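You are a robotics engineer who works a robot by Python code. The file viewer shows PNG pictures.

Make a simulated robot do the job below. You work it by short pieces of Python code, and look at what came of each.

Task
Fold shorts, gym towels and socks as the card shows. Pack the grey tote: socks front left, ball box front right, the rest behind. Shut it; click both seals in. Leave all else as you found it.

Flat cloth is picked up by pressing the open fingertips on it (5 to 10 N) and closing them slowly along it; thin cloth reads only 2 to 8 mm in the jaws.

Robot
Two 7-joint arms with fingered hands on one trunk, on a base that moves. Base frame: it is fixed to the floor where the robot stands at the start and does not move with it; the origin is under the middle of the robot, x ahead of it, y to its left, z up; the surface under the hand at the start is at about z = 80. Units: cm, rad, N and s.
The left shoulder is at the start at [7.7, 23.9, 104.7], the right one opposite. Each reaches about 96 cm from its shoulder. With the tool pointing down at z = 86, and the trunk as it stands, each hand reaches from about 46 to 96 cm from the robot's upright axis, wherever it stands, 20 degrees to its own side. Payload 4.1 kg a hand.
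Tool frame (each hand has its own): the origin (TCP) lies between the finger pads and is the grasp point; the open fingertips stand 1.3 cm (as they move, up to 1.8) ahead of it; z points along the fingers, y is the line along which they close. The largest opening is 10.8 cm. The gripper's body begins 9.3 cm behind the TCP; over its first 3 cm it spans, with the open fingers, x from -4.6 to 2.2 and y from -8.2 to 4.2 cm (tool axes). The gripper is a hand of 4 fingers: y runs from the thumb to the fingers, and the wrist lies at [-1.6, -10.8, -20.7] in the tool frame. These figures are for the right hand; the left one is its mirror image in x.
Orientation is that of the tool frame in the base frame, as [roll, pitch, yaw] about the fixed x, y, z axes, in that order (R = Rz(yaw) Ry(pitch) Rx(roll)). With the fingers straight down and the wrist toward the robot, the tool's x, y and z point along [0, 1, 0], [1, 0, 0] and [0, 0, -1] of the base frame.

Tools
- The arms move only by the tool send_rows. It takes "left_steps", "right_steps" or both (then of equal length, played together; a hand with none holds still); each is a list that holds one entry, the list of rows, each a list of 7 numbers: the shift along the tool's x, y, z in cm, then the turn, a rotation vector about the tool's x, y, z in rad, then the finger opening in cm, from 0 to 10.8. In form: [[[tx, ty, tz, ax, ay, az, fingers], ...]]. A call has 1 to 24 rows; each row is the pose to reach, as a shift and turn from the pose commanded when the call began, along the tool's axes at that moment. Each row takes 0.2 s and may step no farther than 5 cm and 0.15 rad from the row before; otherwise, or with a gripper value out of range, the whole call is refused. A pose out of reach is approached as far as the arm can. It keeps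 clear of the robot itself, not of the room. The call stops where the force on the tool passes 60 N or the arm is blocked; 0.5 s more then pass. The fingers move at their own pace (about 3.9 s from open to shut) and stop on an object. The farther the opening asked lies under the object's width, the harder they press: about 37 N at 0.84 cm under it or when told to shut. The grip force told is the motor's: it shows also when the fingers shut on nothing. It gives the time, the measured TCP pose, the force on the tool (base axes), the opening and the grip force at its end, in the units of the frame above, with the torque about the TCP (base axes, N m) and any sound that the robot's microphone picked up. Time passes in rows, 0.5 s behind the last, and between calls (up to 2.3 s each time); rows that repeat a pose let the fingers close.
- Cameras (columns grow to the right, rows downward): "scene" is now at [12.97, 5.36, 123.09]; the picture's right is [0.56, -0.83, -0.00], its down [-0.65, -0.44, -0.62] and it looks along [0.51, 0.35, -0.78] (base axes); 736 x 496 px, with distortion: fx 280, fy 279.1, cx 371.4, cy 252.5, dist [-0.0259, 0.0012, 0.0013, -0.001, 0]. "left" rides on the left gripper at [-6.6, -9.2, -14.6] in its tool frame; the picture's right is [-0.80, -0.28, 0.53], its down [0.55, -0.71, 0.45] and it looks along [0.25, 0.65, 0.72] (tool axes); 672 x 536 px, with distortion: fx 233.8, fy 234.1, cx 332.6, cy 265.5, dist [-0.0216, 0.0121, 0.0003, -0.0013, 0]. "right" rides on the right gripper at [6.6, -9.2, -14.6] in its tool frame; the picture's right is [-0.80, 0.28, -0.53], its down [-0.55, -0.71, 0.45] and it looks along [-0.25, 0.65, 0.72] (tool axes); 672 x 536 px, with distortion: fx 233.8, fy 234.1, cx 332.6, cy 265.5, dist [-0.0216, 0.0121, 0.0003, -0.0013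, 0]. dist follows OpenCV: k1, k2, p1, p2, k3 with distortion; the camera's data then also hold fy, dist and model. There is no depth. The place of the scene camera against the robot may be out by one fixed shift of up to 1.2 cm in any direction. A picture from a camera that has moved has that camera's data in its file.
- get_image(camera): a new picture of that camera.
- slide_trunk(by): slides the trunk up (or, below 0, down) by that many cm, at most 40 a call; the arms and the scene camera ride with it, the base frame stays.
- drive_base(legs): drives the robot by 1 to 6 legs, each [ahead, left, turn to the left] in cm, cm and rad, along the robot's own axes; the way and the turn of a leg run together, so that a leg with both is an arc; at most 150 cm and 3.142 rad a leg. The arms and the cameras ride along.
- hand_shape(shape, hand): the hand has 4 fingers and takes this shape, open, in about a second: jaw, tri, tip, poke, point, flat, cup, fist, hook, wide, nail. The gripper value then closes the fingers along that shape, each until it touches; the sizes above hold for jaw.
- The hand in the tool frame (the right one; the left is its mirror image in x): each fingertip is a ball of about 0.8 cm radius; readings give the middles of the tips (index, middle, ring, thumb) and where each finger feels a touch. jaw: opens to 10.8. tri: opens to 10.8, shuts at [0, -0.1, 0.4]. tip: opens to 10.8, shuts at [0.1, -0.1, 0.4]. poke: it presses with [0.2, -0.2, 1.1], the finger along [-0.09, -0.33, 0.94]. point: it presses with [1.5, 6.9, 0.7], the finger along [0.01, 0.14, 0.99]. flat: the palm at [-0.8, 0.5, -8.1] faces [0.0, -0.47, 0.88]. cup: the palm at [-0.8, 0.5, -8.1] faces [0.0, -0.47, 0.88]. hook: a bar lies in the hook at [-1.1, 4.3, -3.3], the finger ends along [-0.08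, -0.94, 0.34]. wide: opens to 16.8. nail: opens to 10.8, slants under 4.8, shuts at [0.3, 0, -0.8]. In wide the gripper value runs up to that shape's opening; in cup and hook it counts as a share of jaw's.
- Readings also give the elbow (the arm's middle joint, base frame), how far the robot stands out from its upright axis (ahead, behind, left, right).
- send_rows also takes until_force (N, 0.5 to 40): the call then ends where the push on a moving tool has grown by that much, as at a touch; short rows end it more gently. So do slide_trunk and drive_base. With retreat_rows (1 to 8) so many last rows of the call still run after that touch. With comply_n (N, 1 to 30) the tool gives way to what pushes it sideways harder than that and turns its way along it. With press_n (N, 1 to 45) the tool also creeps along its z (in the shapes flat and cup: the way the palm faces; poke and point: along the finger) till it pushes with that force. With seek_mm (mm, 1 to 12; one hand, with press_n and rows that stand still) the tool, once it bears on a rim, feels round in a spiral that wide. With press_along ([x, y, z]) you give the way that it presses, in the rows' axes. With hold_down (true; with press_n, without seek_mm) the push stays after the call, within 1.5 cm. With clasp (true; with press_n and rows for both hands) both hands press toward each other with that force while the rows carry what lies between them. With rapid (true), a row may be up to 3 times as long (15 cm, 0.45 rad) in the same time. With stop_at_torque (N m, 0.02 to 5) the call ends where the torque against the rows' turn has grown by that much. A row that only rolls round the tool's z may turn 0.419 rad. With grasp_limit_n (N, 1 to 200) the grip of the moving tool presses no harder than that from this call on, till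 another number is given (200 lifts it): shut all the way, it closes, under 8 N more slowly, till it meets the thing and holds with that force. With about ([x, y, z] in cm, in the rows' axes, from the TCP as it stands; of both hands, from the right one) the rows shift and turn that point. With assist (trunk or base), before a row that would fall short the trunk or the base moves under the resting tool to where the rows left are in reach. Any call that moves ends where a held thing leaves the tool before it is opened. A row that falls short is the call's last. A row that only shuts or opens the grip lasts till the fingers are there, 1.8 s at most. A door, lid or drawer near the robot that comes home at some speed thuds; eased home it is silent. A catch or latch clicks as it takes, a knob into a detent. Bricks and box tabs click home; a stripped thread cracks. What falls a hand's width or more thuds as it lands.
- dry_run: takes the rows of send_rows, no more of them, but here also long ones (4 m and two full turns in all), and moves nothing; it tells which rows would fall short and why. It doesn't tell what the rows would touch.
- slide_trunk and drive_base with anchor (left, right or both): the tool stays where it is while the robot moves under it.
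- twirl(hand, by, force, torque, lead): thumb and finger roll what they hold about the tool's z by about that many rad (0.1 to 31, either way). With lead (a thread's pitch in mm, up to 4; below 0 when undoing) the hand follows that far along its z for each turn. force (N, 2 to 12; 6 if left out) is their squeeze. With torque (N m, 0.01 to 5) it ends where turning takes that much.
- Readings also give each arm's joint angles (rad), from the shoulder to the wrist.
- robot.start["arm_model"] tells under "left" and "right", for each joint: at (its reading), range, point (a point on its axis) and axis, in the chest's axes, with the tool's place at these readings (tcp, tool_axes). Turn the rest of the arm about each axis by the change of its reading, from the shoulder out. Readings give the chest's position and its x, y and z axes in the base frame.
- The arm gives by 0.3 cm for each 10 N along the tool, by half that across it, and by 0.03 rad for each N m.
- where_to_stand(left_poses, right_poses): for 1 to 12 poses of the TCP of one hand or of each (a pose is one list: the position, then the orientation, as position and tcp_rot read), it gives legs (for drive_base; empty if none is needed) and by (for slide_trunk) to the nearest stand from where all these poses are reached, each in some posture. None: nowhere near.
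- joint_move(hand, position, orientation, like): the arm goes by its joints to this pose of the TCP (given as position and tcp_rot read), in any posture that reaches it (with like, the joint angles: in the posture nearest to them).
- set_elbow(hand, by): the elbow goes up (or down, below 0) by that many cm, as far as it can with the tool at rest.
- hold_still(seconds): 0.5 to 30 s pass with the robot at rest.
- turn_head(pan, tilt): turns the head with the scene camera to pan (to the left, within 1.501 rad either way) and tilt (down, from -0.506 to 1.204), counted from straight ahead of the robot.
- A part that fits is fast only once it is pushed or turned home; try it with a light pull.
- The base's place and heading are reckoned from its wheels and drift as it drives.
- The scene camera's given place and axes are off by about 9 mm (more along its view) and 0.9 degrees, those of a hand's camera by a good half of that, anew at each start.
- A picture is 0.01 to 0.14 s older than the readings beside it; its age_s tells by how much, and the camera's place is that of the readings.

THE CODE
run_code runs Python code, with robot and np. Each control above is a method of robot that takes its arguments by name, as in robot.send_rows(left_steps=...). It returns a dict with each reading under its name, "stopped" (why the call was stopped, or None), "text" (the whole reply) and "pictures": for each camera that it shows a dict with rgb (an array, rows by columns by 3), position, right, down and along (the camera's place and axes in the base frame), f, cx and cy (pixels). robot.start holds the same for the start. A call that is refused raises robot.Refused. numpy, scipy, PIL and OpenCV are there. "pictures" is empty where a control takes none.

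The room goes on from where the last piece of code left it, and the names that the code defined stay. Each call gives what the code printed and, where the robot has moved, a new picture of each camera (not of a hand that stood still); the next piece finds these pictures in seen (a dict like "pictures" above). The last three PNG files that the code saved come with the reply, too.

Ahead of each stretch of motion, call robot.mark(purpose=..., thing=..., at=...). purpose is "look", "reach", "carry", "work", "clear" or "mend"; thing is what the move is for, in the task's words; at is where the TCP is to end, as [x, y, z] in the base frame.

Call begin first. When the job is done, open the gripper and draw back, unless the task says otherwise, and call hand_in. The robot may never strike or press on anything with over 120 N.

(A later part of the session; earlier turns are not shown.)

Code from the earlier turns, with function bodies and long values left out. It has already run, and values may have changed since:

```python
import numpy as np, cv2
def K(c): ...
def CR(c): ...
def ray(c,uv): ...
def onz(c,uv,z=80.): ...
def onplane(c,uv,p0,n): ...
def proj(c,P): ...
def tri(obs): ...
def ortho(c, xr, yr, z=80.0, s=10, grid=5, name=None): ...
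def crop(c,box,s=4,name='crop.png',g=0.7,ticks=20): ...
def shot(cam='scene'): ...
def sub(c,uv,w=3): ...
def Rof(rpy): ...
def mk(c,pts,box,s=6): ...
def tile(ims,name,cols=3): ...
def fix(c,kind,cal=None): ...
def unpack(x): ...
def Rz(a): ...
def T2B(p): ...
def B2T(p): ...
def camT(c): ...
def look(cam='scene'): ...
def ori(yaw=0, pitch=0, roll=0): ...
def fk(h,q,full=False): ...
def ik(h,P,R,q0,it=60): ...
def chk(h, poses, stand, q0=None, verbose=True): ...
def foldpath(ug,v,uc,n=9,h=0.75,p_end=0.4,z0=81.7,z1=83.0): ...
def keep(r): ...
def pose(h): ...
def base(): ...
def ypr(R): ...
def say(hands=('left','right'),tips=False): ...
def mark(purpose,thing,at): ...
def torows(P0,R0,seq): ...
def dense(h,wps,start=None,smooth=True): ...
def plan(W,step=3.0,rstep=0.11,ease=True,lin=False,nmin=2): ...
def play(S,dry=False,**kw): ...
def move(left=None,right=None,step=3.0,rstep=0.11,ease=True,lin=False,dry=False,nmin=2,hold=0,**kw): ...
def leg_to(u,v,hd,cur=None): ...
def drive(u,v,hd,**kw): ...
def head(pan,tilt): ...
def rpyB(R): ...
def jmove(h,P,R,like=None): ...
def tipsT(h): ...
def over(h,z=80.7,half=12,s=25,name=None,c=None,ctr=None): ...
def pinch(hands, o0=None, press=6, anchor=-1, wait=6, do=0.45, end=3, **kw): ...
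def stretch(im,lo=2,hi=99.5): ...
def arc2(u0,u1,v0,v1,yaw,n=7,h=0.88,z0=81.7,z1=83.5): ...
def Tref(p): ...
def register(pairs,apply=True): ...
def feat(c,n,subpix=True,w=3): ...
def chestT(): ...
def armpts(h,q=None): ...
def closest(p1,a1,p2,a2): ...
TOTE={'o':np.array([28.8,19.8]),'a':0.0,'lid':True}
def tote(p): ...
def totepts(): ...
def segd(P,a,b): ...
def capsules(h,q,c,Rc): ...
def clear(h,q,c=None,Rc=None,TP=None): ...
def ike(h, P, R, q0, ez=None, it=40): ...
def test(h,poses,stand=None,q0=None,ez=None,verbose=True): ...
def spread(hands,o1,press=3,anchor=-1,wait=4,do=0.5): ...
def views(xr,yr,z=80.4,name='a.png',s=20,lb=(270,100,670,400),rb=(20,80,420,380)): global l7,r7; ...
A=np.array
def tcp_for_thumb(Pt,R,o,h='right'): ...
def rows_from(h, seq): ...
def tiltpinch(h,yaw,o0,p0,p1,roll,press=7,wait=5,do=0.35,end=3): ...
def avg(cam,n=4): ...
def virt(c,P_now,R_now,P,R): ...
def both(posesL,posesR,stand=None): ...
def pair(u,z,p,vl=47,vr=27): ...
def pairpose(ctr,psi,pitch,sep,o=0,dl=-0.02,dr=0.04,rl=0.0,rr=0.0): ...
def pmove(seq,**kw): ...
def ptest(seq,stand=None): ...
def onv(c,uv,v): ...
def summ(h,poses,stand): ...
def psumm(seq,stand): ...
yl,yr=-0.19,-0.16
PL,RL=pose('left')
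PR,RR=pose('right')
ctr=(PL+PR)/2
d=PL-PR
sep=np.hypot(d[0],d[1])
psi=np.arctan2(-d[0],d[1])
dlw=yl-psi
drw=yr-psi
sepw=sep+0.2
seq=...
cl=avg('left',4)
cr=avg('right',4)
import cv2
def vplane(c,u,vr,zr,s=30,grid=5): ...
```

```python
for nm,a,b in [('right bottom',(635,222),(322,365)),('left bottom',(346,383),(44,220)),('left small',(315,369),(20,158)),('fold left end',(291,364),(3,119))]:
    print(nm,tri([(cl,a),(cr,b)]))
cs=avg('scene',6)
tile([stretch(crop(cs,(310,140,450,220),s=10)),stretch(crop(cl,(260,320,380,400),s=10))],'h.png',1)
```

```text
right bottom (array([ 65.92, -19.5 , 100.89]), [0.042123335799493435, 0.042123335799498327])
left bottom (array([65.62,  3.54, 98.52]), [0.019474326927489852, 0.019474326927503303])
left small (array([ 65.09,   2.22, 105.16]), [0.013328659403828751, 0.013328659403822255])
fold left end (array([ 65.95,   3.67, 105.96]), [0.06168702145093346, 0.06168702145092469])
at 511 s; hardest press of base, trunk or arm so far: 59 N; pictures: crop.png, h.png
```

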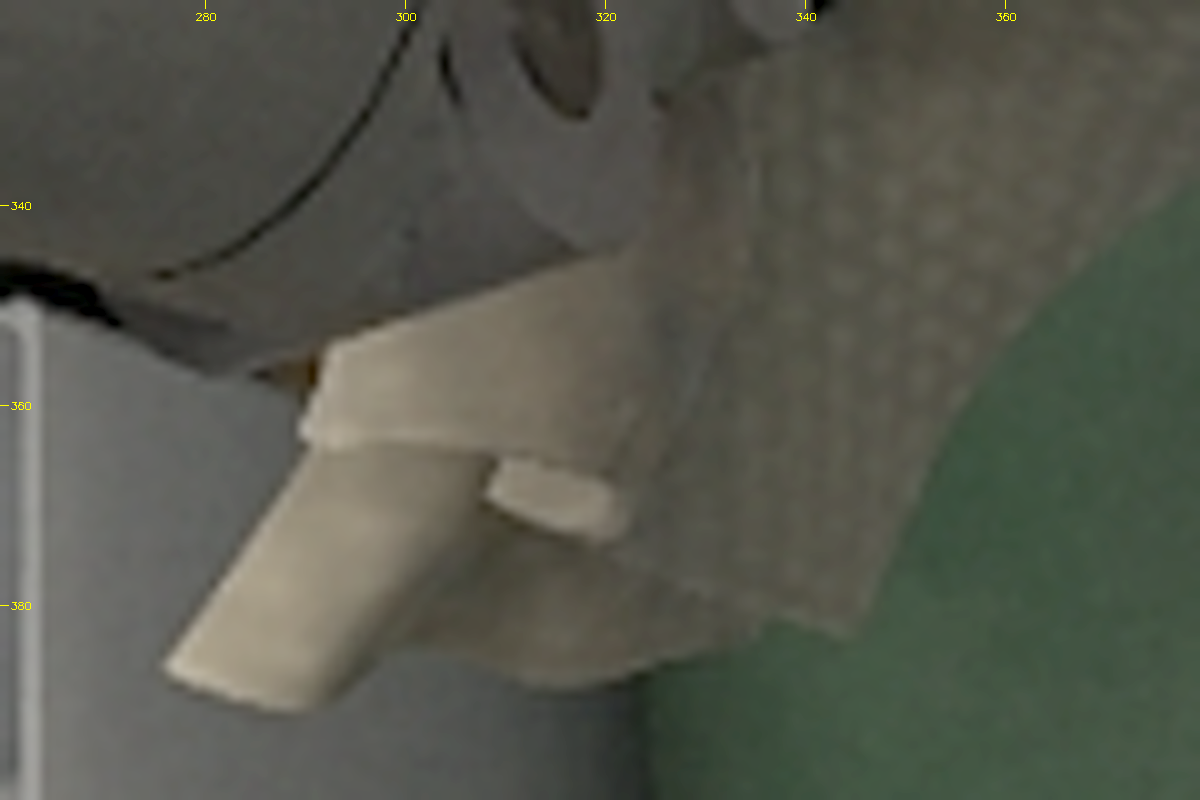

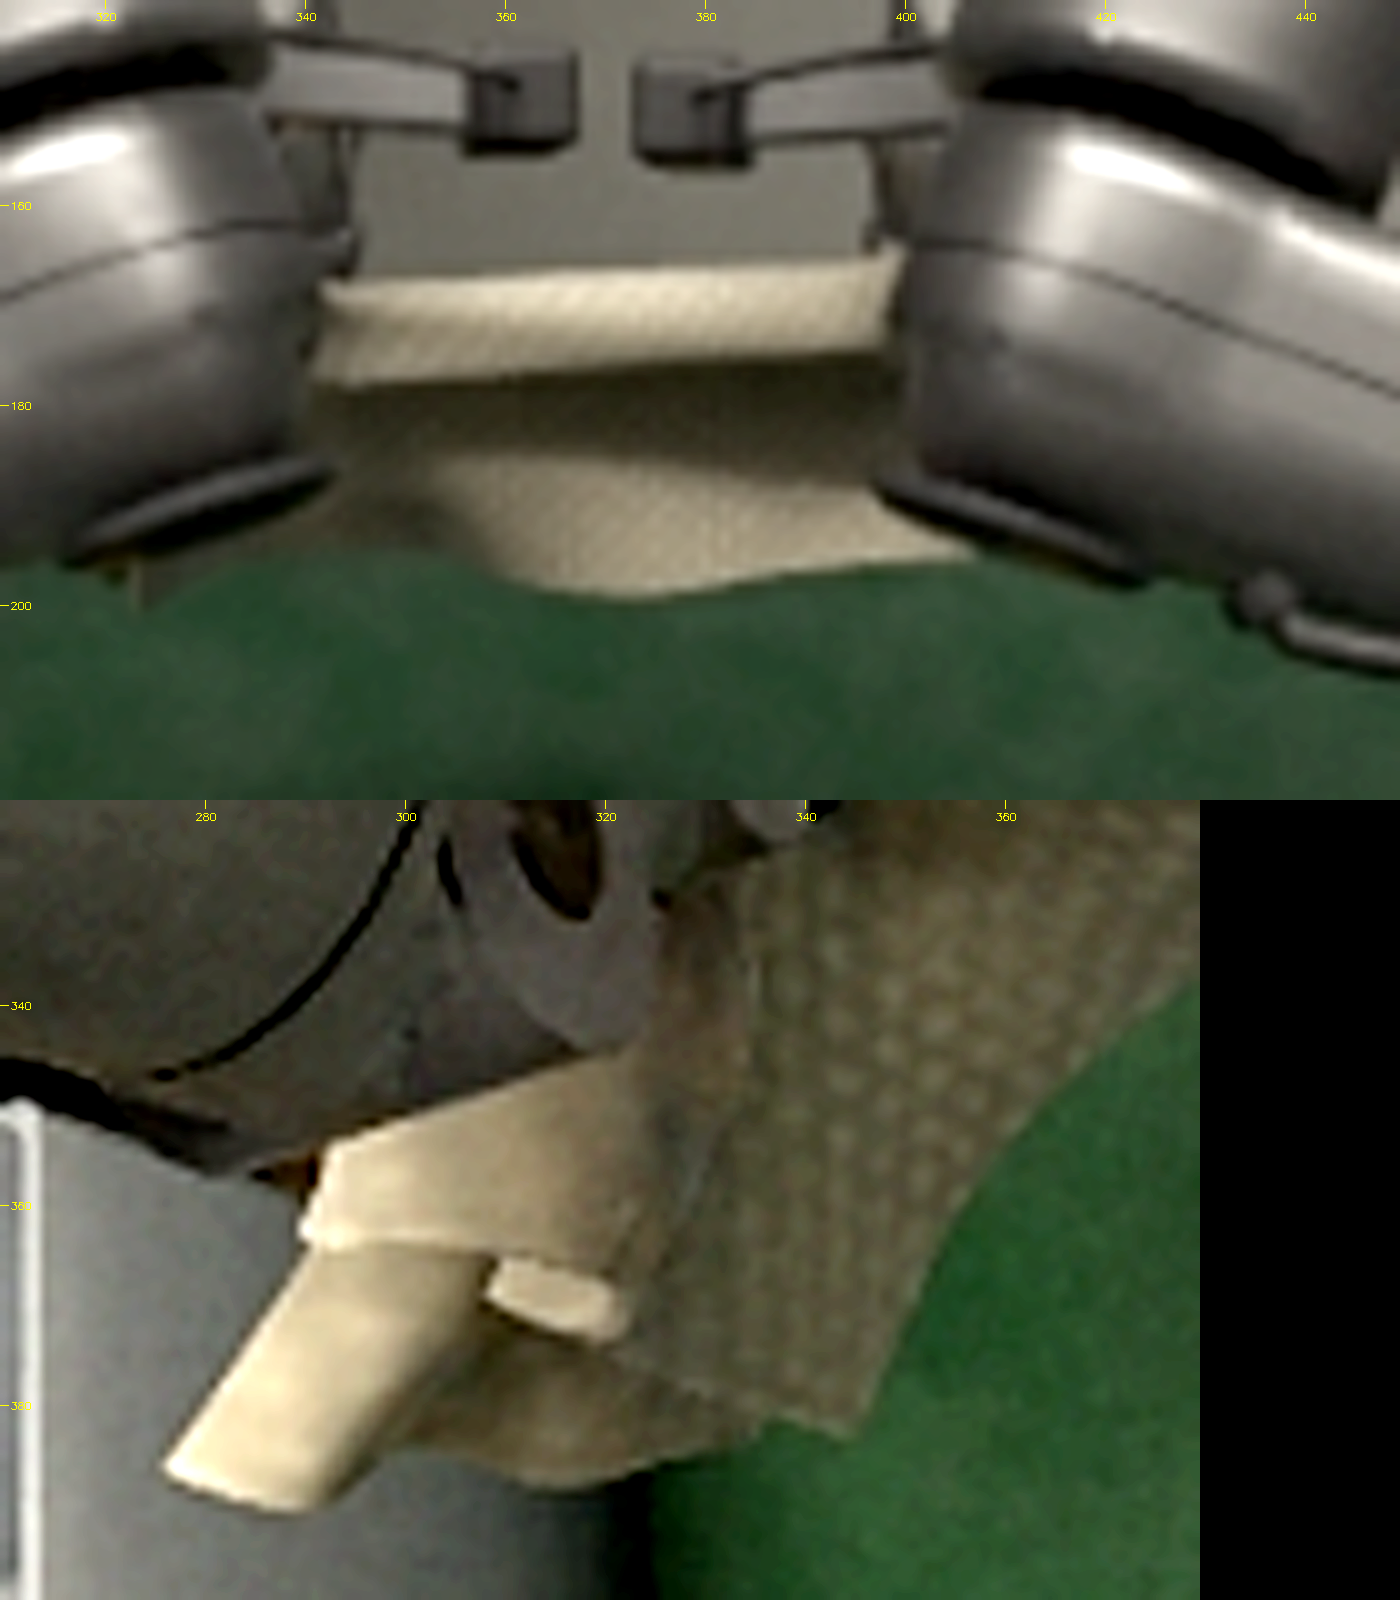

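```python
print('left bottom',tri([(cl,(346,383)),(cs,(324,200.5))]),tri([(cr,(44,220)),(cs,(324,200.5))]))
print('bulge',tri([(cl,(462,309)),(cs,(372,199.3))]),tri([(cr,(222,310)),(cs,(372,199.3))]))
print('fold low left',tri([(cl,(355,315)),(cs,(343,178.5))]),tri([(cr,(147,200)),(cs,(343,178.5))]))
print('top left',tri([(cl,(325,292)),(cs,(342,167.5))]),tri([(cr,(151,150)),(cs,(342,167.5))]))
```

```text
left bottom (array([65.59,  3.52, 98.49]), [0.03207009781360608, 0.03207009781361269]) (array([65.63,  3.53, 98.47]), [0.03952991451550743, 0.03952991451550924])
bulge (array([67.24, -8.81, 97.61]), [0.08490931779880247, 0.0849093177987984]) (array([66.94, -9.41, 97.92]), [0.511859516344962, 0.5118595163449597])
fold low left (array([ 67.89,  -1.68, 104.13]), [0.08567411529685204, 0.08567411529686536]) (array([ 68.2 ,  -1.69, 103.75]), [0.017588557806259966, 0.017588557806224047])
top left (array([ 68.15,  -1.64, 107.66]), [0.33213610341885275, 0.3321361034188724]) (array([ 68.27,  -1.73, 107.55]), [0.28264157070406315, 0.28264157070410034])
at 511 s; hardest press of base, trunk or arm so far: 59 N; pictures: none, as the robot has not moved
```

```python
mark('carry','white gym towel',[60.5,35.5,105.6])
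res=drive(-7,35.5,0.0)
say()
```

```text
t 514.5 stopped None base [ -6.92  34.08  -0.01 136.28]
  left [ 61.17  41.27 105.52] ypr [-0.03  0.07  0.  ] open 0.31 grip 37.0 F [-0.6 -3.3 -0.6] q [ 0.86  0.59 -0.99  1.89  0.38 -1.5   1.23] elb [ 32.  72. 118.]
  right [ 60.52  24.9  105.61] ypr [-0.    0.08  0.  ] open 0.34 grip 37.0 F [0.2 1.6 0.9] q [ 0.85  0.57 -0.98  1.89  0.36 -1.51  1.22] elb [ 31.  -5. 117.]
  >> hardest press of base, trunk or arm so far: 59 N
  >> stops so far: 2
at 515 s; hardest press of base, trunk or arm so far: 59 N; pictures: scene, right, left
```

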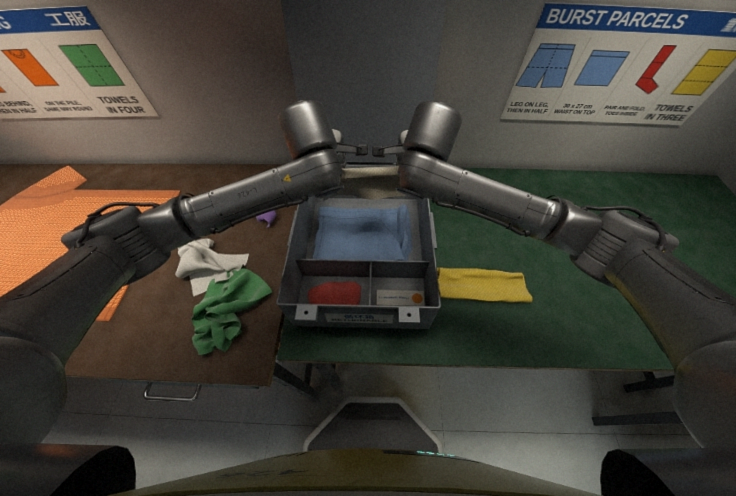

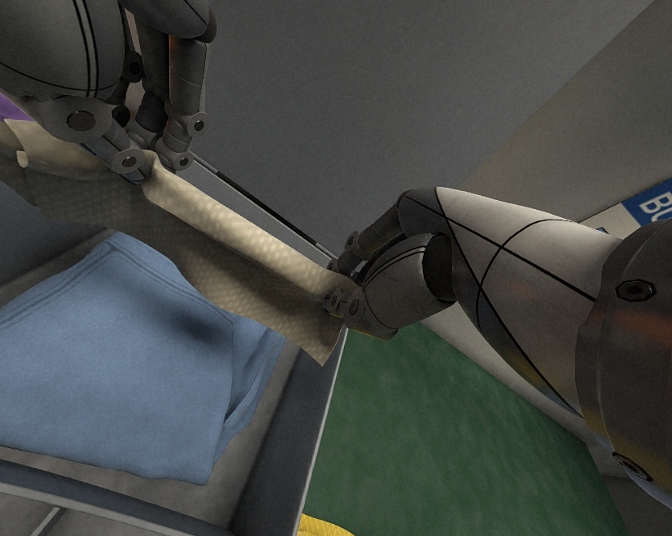

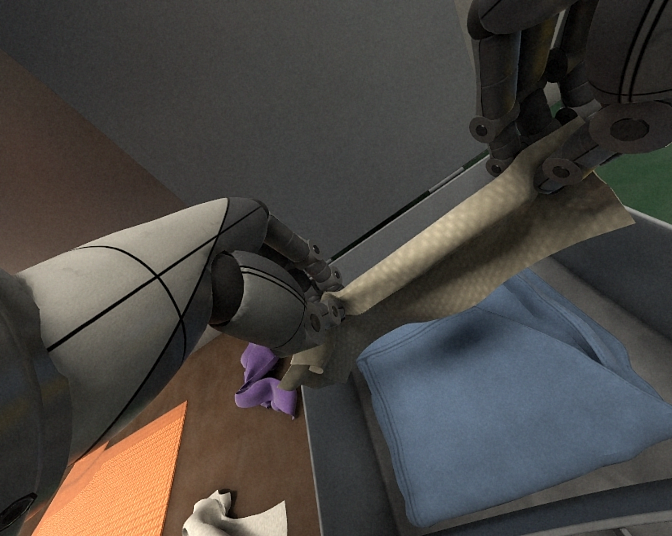

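```python
cs=avg('scene',4);cl=avg('left',3);cr=avg('right',3)
a=ortho(cs,(22,84),(10,62),z=94.9,s=15)
b=ortho(cl,(40,84),(10,62),z=94.9,s=15);c_=ortho(cr,(40,84),(10,62),z=94.9,s=15)
d=ortho(cr,(40,84),(10,62),z=82.5,s=15)
tile([stretch(a),stretch(d),stretch(b),stretch(c_)],'o.png',2)
```

```text
at 515 s; hardest press of base, trunk or arm so far: 59 N; pictures: o.png
```

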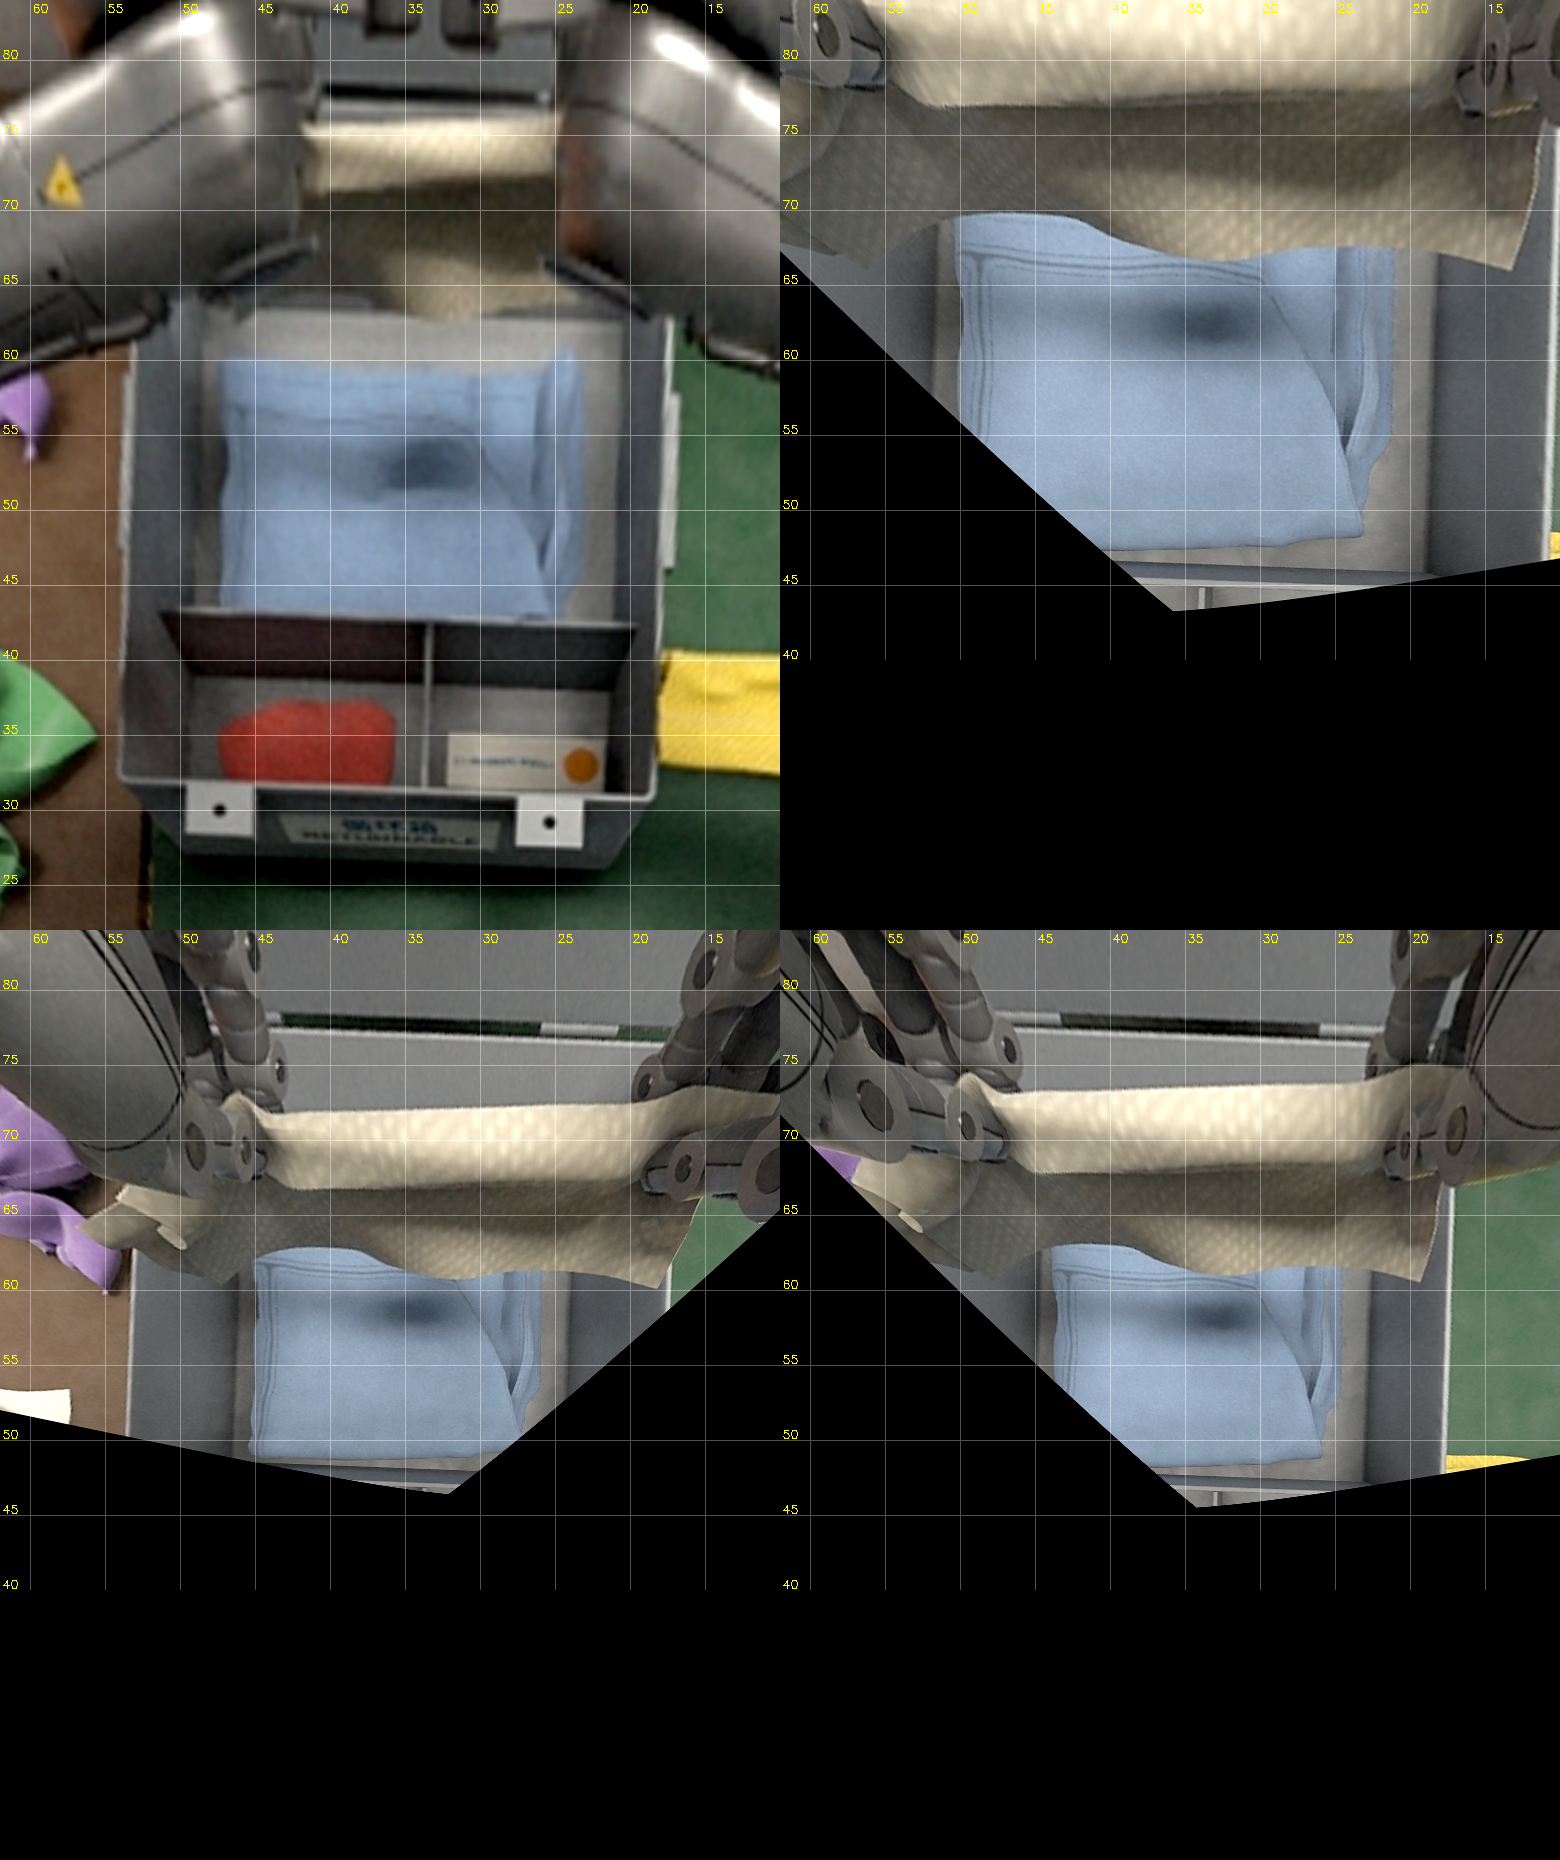

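```python
TOTE['o']=A([30.7,18.3]);TOTE['a']=-0.035
PL,RL=pose('left');PR,RR=pose('right')
d=PL-PR;sepw=np.hypot(d[0],d[1]);print(sepw,np.arctan2(-d[0],d[1]))
ps=-0.035
seq=[pairpose([66,34.4,99],ps,0.12,sepw,0,dlw,drw),
     pairpose([69.5,34.3,93],ps,0.16,sepw,0,dlw,drw),
     pairpose([69.3,34.3,90.3],ps,0.18,sepw,0,dlw,drw),
     pairpose([66.5,34.4,88.3],ps,0.18,sepw,0,dlw,drw),
     pairpose([64,34.5,86.4],ps,0.15,sepw,0,dlw,drw),
     pairpose([62.3,34.5,85.2],ps,0.12,sepw,0,dlw,drw)]
ptest(seq)
```

```text
16.38172762561996 -0.03966178468877442
left [66.29 42.59 99.  ] err 0.0 margin 0.77 j5 elbow [ 31.  71. 116.] clear palm 8.9 fore 14.5
left [69.79 42.49 93.  ] err 0.0 margin 0.87 j1 elbow [ 31.  68. 114.] clear palm 5.0 fore 9.5
left [69.59 42.49 90.3 ] err 0.0 margin 0.84 j1 elbow [ 30.  67. 113.] clear palm 4.9 fore 6.9
left [66.79 42.59 88.3 ] err 0.0 margin 0.85 j1 elbow [ 29.  68. 111.] clear palm 4.8 fore 4.9
left [64.29 42.69 86.4 ] err 0.0 margin 0.86 j1 elbow [ 27.  69. 110.] clear fore 3.7 fore 3.7
left [62.59 42.69 85.2 ] err 0.0 margin 0.87 j1 elbow [ 27.  69. 109.] clear fore 3.0 fore 3.0
right [65.71 26.21 99.  ] err 0.0 margin 0.74 j5 elbow [ 31.  -2. 115.] clear palm 8.9 fore 14.3
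right [69.21 26.11 93.  ] err 0.0 margin 0.80 j1 elbow [ 31.   1. 114.] clear palm 5.0 fore 9.0
right [69.01 26.11 90.3 ] err 0.0 margin 0.78 j1 elbow [ 30.   2. 112.] clear palm 4.7 fore 6.4
right [66.21 26.21 88.3 ] err 0.0 margin 0.79 j1 elbow [ 28.   1. 111.] clear palm 4.2 fore 4.4
right [63.71 26.31 86.4 ] err 0.0 margin 0.79 j1 elbow [ 27.   0. 110.] clear fore 3.1 fore 3.1
right [62.01 26.31 85.2 ] err 0.0 margin 0.80 j1 elbow [ 26.  -0. 109.] clear fore 2.4 fore 2.4
at 515 s; hardest press of base, trunk or arm so far: 59 N; pictures: none, as the robot has not moved
```

```python
seq[-1]=pairpose([62.3,34.5,85.2],ps,0.09,sepw,0,dlw,drw)
seq[-2]=pairpose([64,34.5,86.4],ps,0.13,sepw,0,dlw,drw)
mark('carry','white gym towel',[62.3,34.5,85.2])
res=pmove(seq,step=1.6)
say()
```

```text
t 519.6 stopped None base [ -6.92  34.08  -0.01 136.26]
  left [62.6  42.75 85.19] ypr [-0.03  0.09 -0.  ] open 0.31 grip 37.5 F [-1.1 -3.5 -0.7] q [ 0.66  0.47 -1.11  1.44  0.09 -1.04  1.27] elb [ 27.  69. 110.]
  right [61.97 26.36 85.2 ] ypr [ 0.    0.09 -0.  ] open 0.29 grip 37.7 F [0.5 3.2 1.2] q [ 0.68  0.4  -1.13  1.41  0.08 -1.07  1.29] elb [ 26.   0. 109.]
  >> left joints allow a turn about the tool's z of: [1.047, -0.349]
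  >> right joints allow a turn about the tool's z of: [0.524, -1.047]
  >> hardest press of base, trunk or arm so far: 59 N
  >> stops so far: 2
at 520 s; hardest press of base, trunk or arm so far: 59 N; pictures: scene, right, left
```

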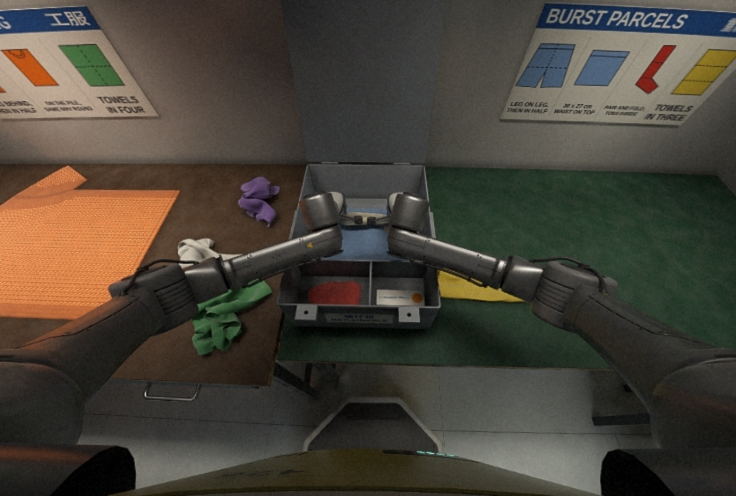

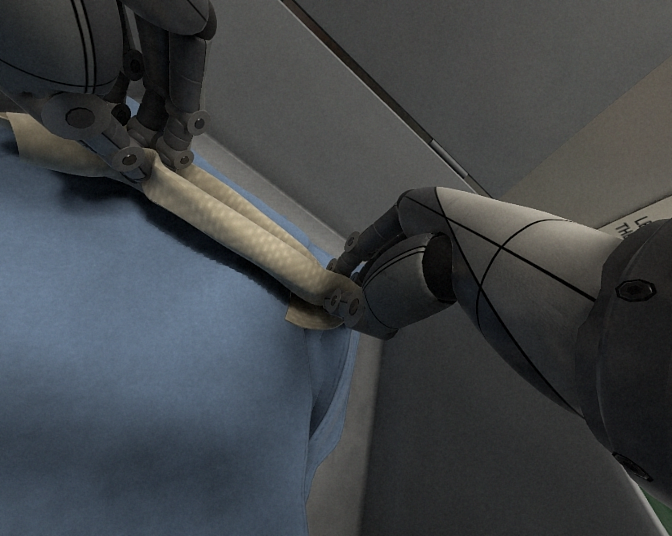

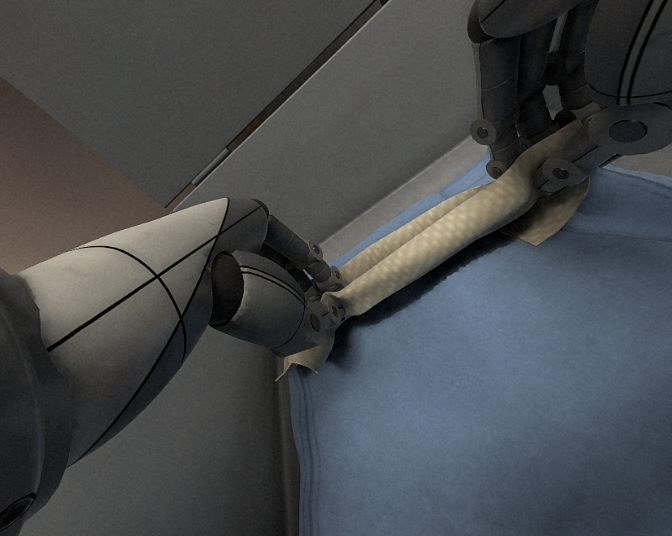

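```python
cl=avg('left',4);cr=avg('right',4)
tile([stretch(crop(cl,(420,110,640,280),s=5)),stretch(crop(cr,(220,220,380,350),s=6))],'h.png',1)
print(tri([(cl,(535,245)),(cr,(285,320))]))
```

```text
(array([60.81, 28.65, 81.74]), [0.026601663840100334, 0.0266016638401082])
at 520 s; hardest press of base, trunk or arm so far: 59 N; pictures: crop.png, h.png
```

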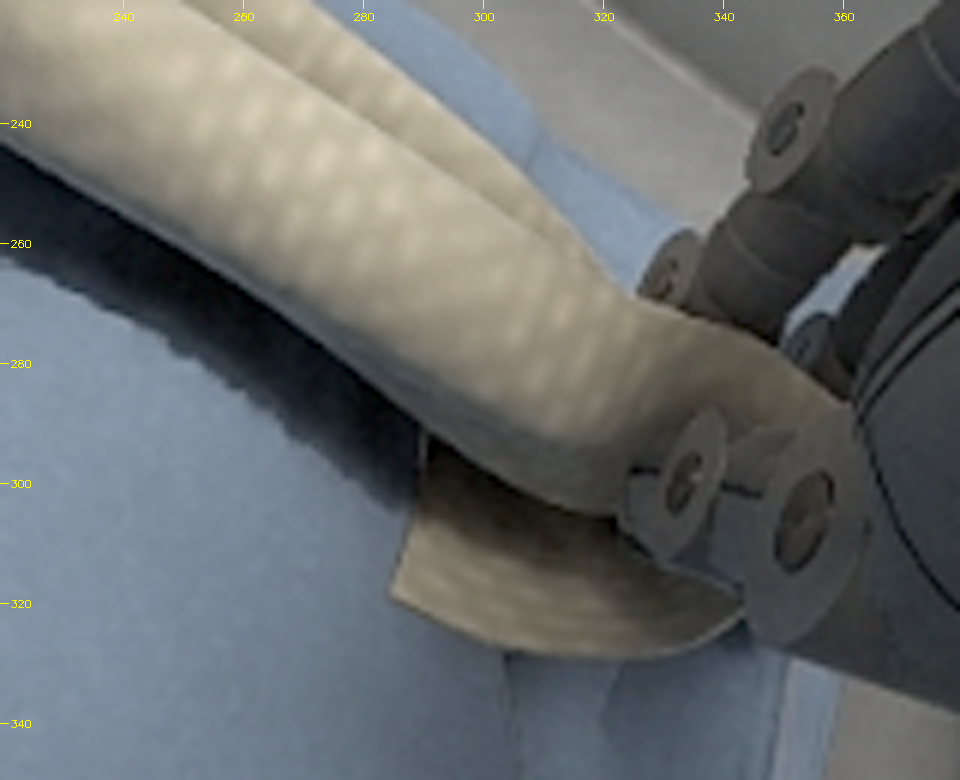

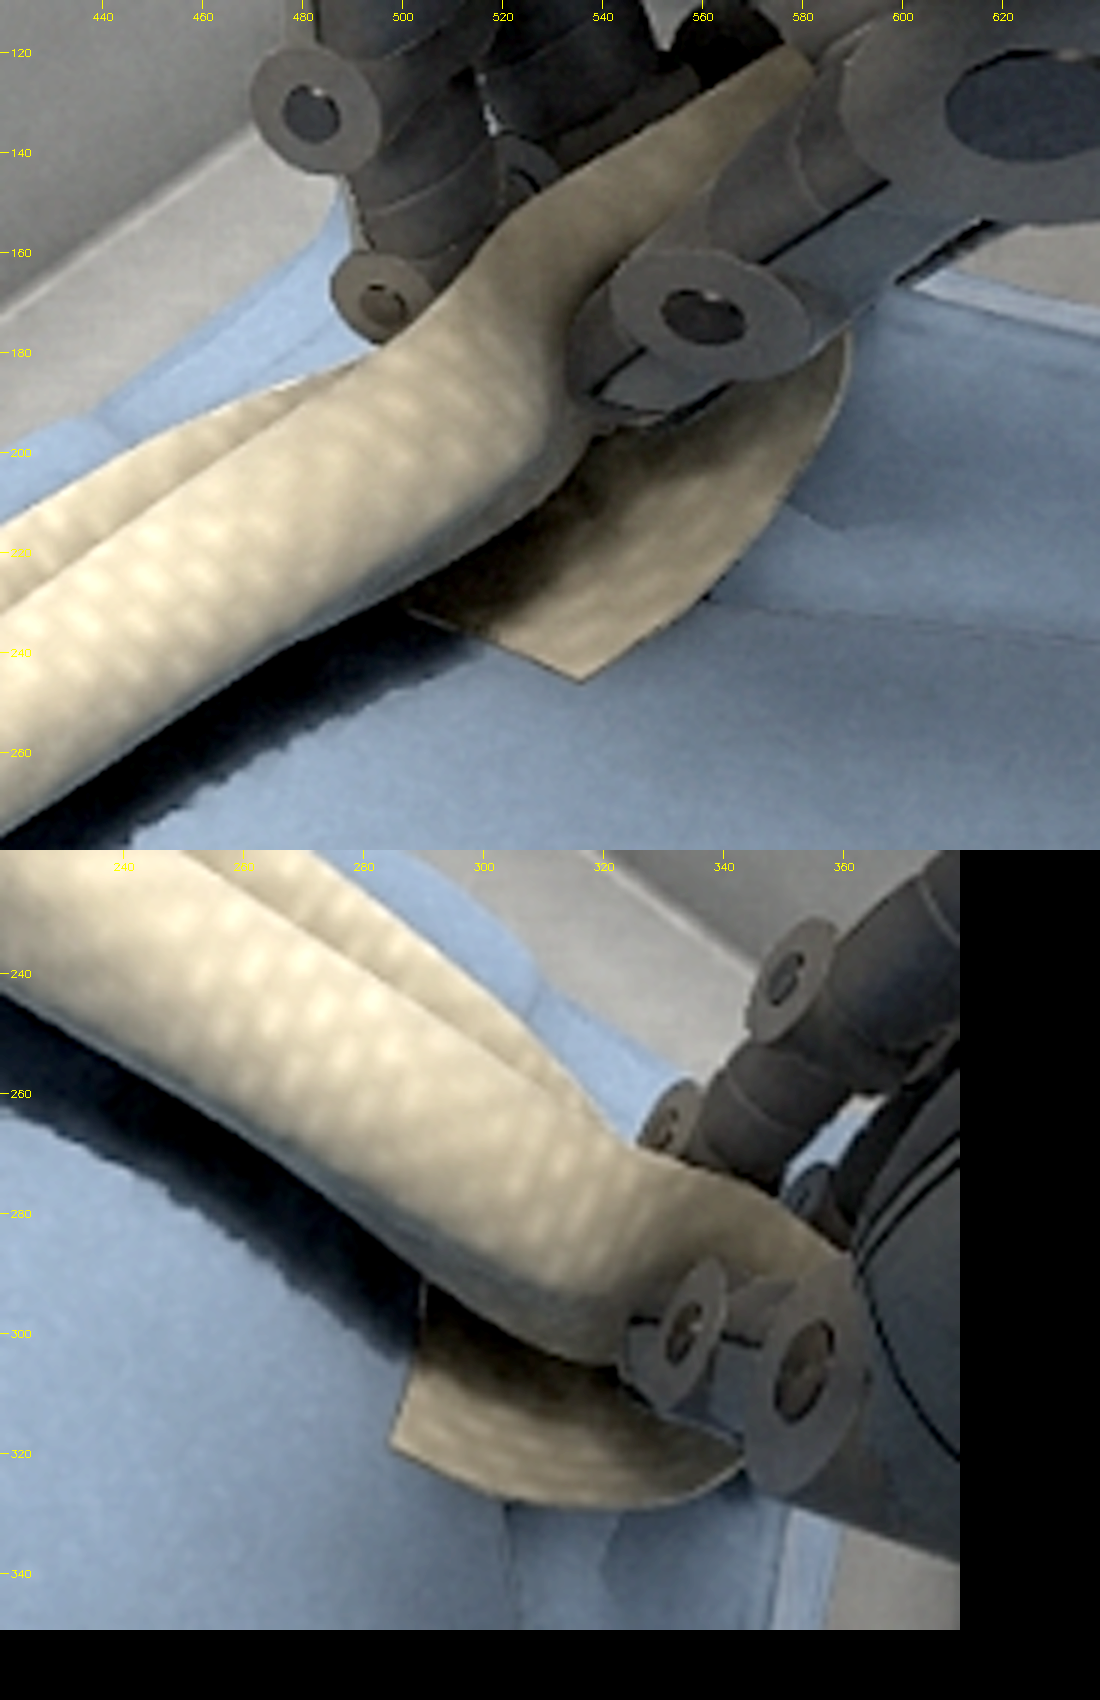

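```python
seq=[pairpose([60,34.9,86.2],ps,0.09,sepw,0,dlw,drw),
     pairpose([57,35.4,86.2],ps,0.08,sepw,0,dlw,drw),
     pairpose([54.8,35.6,85.3],ps,0.06,sepw,0,dlw,drw)]
ptest(seq)
```

```text
left [60.29 43.09 86.2 ] err 0.0 margin 0.90 j1 elbow [ 26.  71. 109.] clear fore 3.9 fore 3.9
left [57.29 43.59 86.2 ] err 0.0 margin 0.86 j5 elbow [ 24.  72. 109.] clear fore 3.7 fore 3.7
left [55.09 43.79 85.3 ] err 0.0 margin 0.83 j3 elbow [ 23.  73. 108.] clear fore 3.1 fore 3.1
right [59.71 26.71 86.2 ] err 0.0 margin 0.82 j1 elbow [ 26.  -1. 109.] clear fore 3.5 fore 3.5
right [56.71 27.21 86.2 ] err 0.0 margin 0.81 j5 elbow [ 24.  -2. 108.] clear fore 3.4 fore 3.4
right [54.51 27.41 85.3 ] err 0.0 margin 0.78 j5 elbow [ 23.  -2. 107.] clear fore 2.8 fore 2.8
at 520 s; hardest press of base, trunk or arm so far: 59 N; pictures: none, as the robot has not moved
```

```python
mark('carry','white gym towel',[54.8,35.6,85.3])
res=pmove(seq,step=1.0)
say()
```

```text
t 522.1 stopped None base [ -6.92  34.08  -0.01 136.21]
  left [55.11 43.85 85.37] ypr [-0.03  0.06  0.  ] open 0.31 grip 36.5 F [-0.4 -4.  -1.1] q [ 0.54  0.55 -1.12  1.69  0.03 -1.18  1.31] elb [ 23.  73. 108.]
  right [54.58 27.42 85.29] ypr [ 0.    0.06 -0.  ] open 0.29 grip 36.8 F [0.4 2.7 1.4] q [ 0.58  0.44 -1.16  1.64  0.01 -1.23  1.34] elb [ 23.  -2. 107.]
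  >> left joints allow a turn about the tool's z of: [1.222, -0.349]
  >> right joints allow a turn about the tool's z of: [0.524, -1.222]
  >> hardest press of base, trunk or arm so far: 59 N
  >> stops so far: 2
at 522 s; hardest press of base, trunk or arm so far: 59 N; pictures: scene, right, left
```

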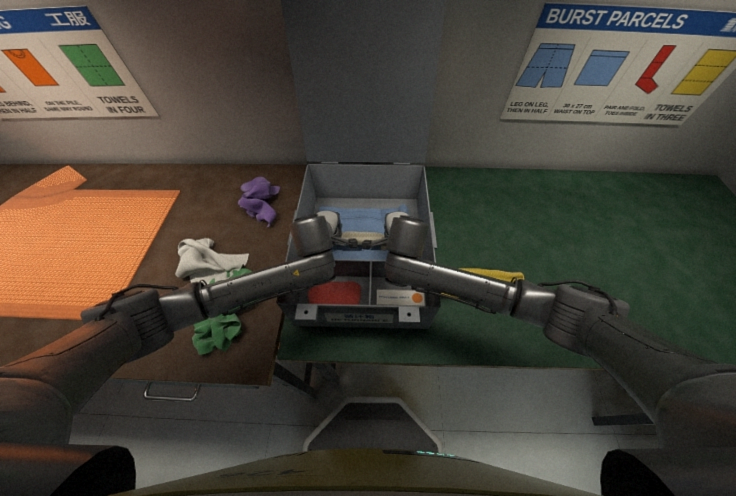

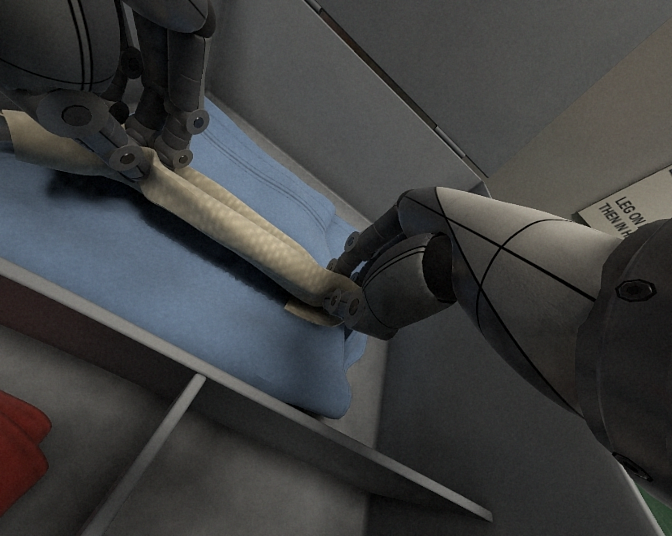

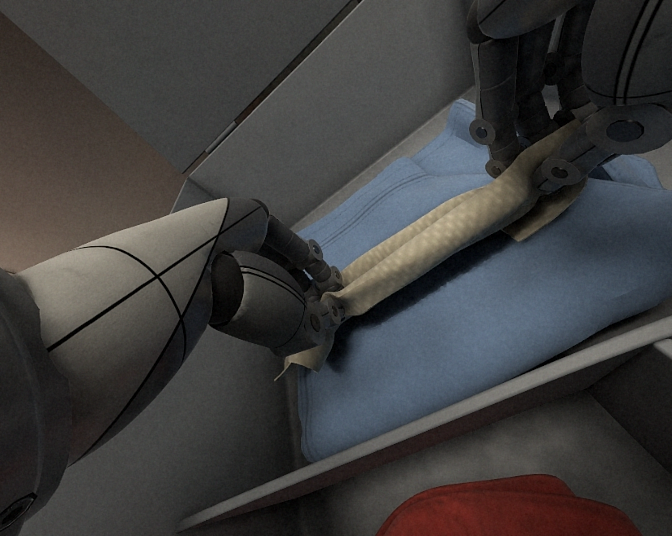

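```python
cl=avg('left',4);cr=avg('right',4)
a=ortho(cl,(42,76),(16,54),z=82.3,s=22);b=ortho(cr,(42,76),(16,54),z=82.3,s=22)
tile([stretch(a),stretch(b)],'o.png',2)
tile([stretch(crop(cl,(420,110,640,280),s=4)),stretch(crop(cr,(220,220,380,390),s=4)),stretch(crop(cl,(250,260,380,400),s=5)),stretch(crop(cr,(0,90,220,230),s=4))],'h.png',2)
```

```text
at 522 s; hardest press of base, trunk or arm so far: 59 N; pictures: o.png, crop.png, h.png
```

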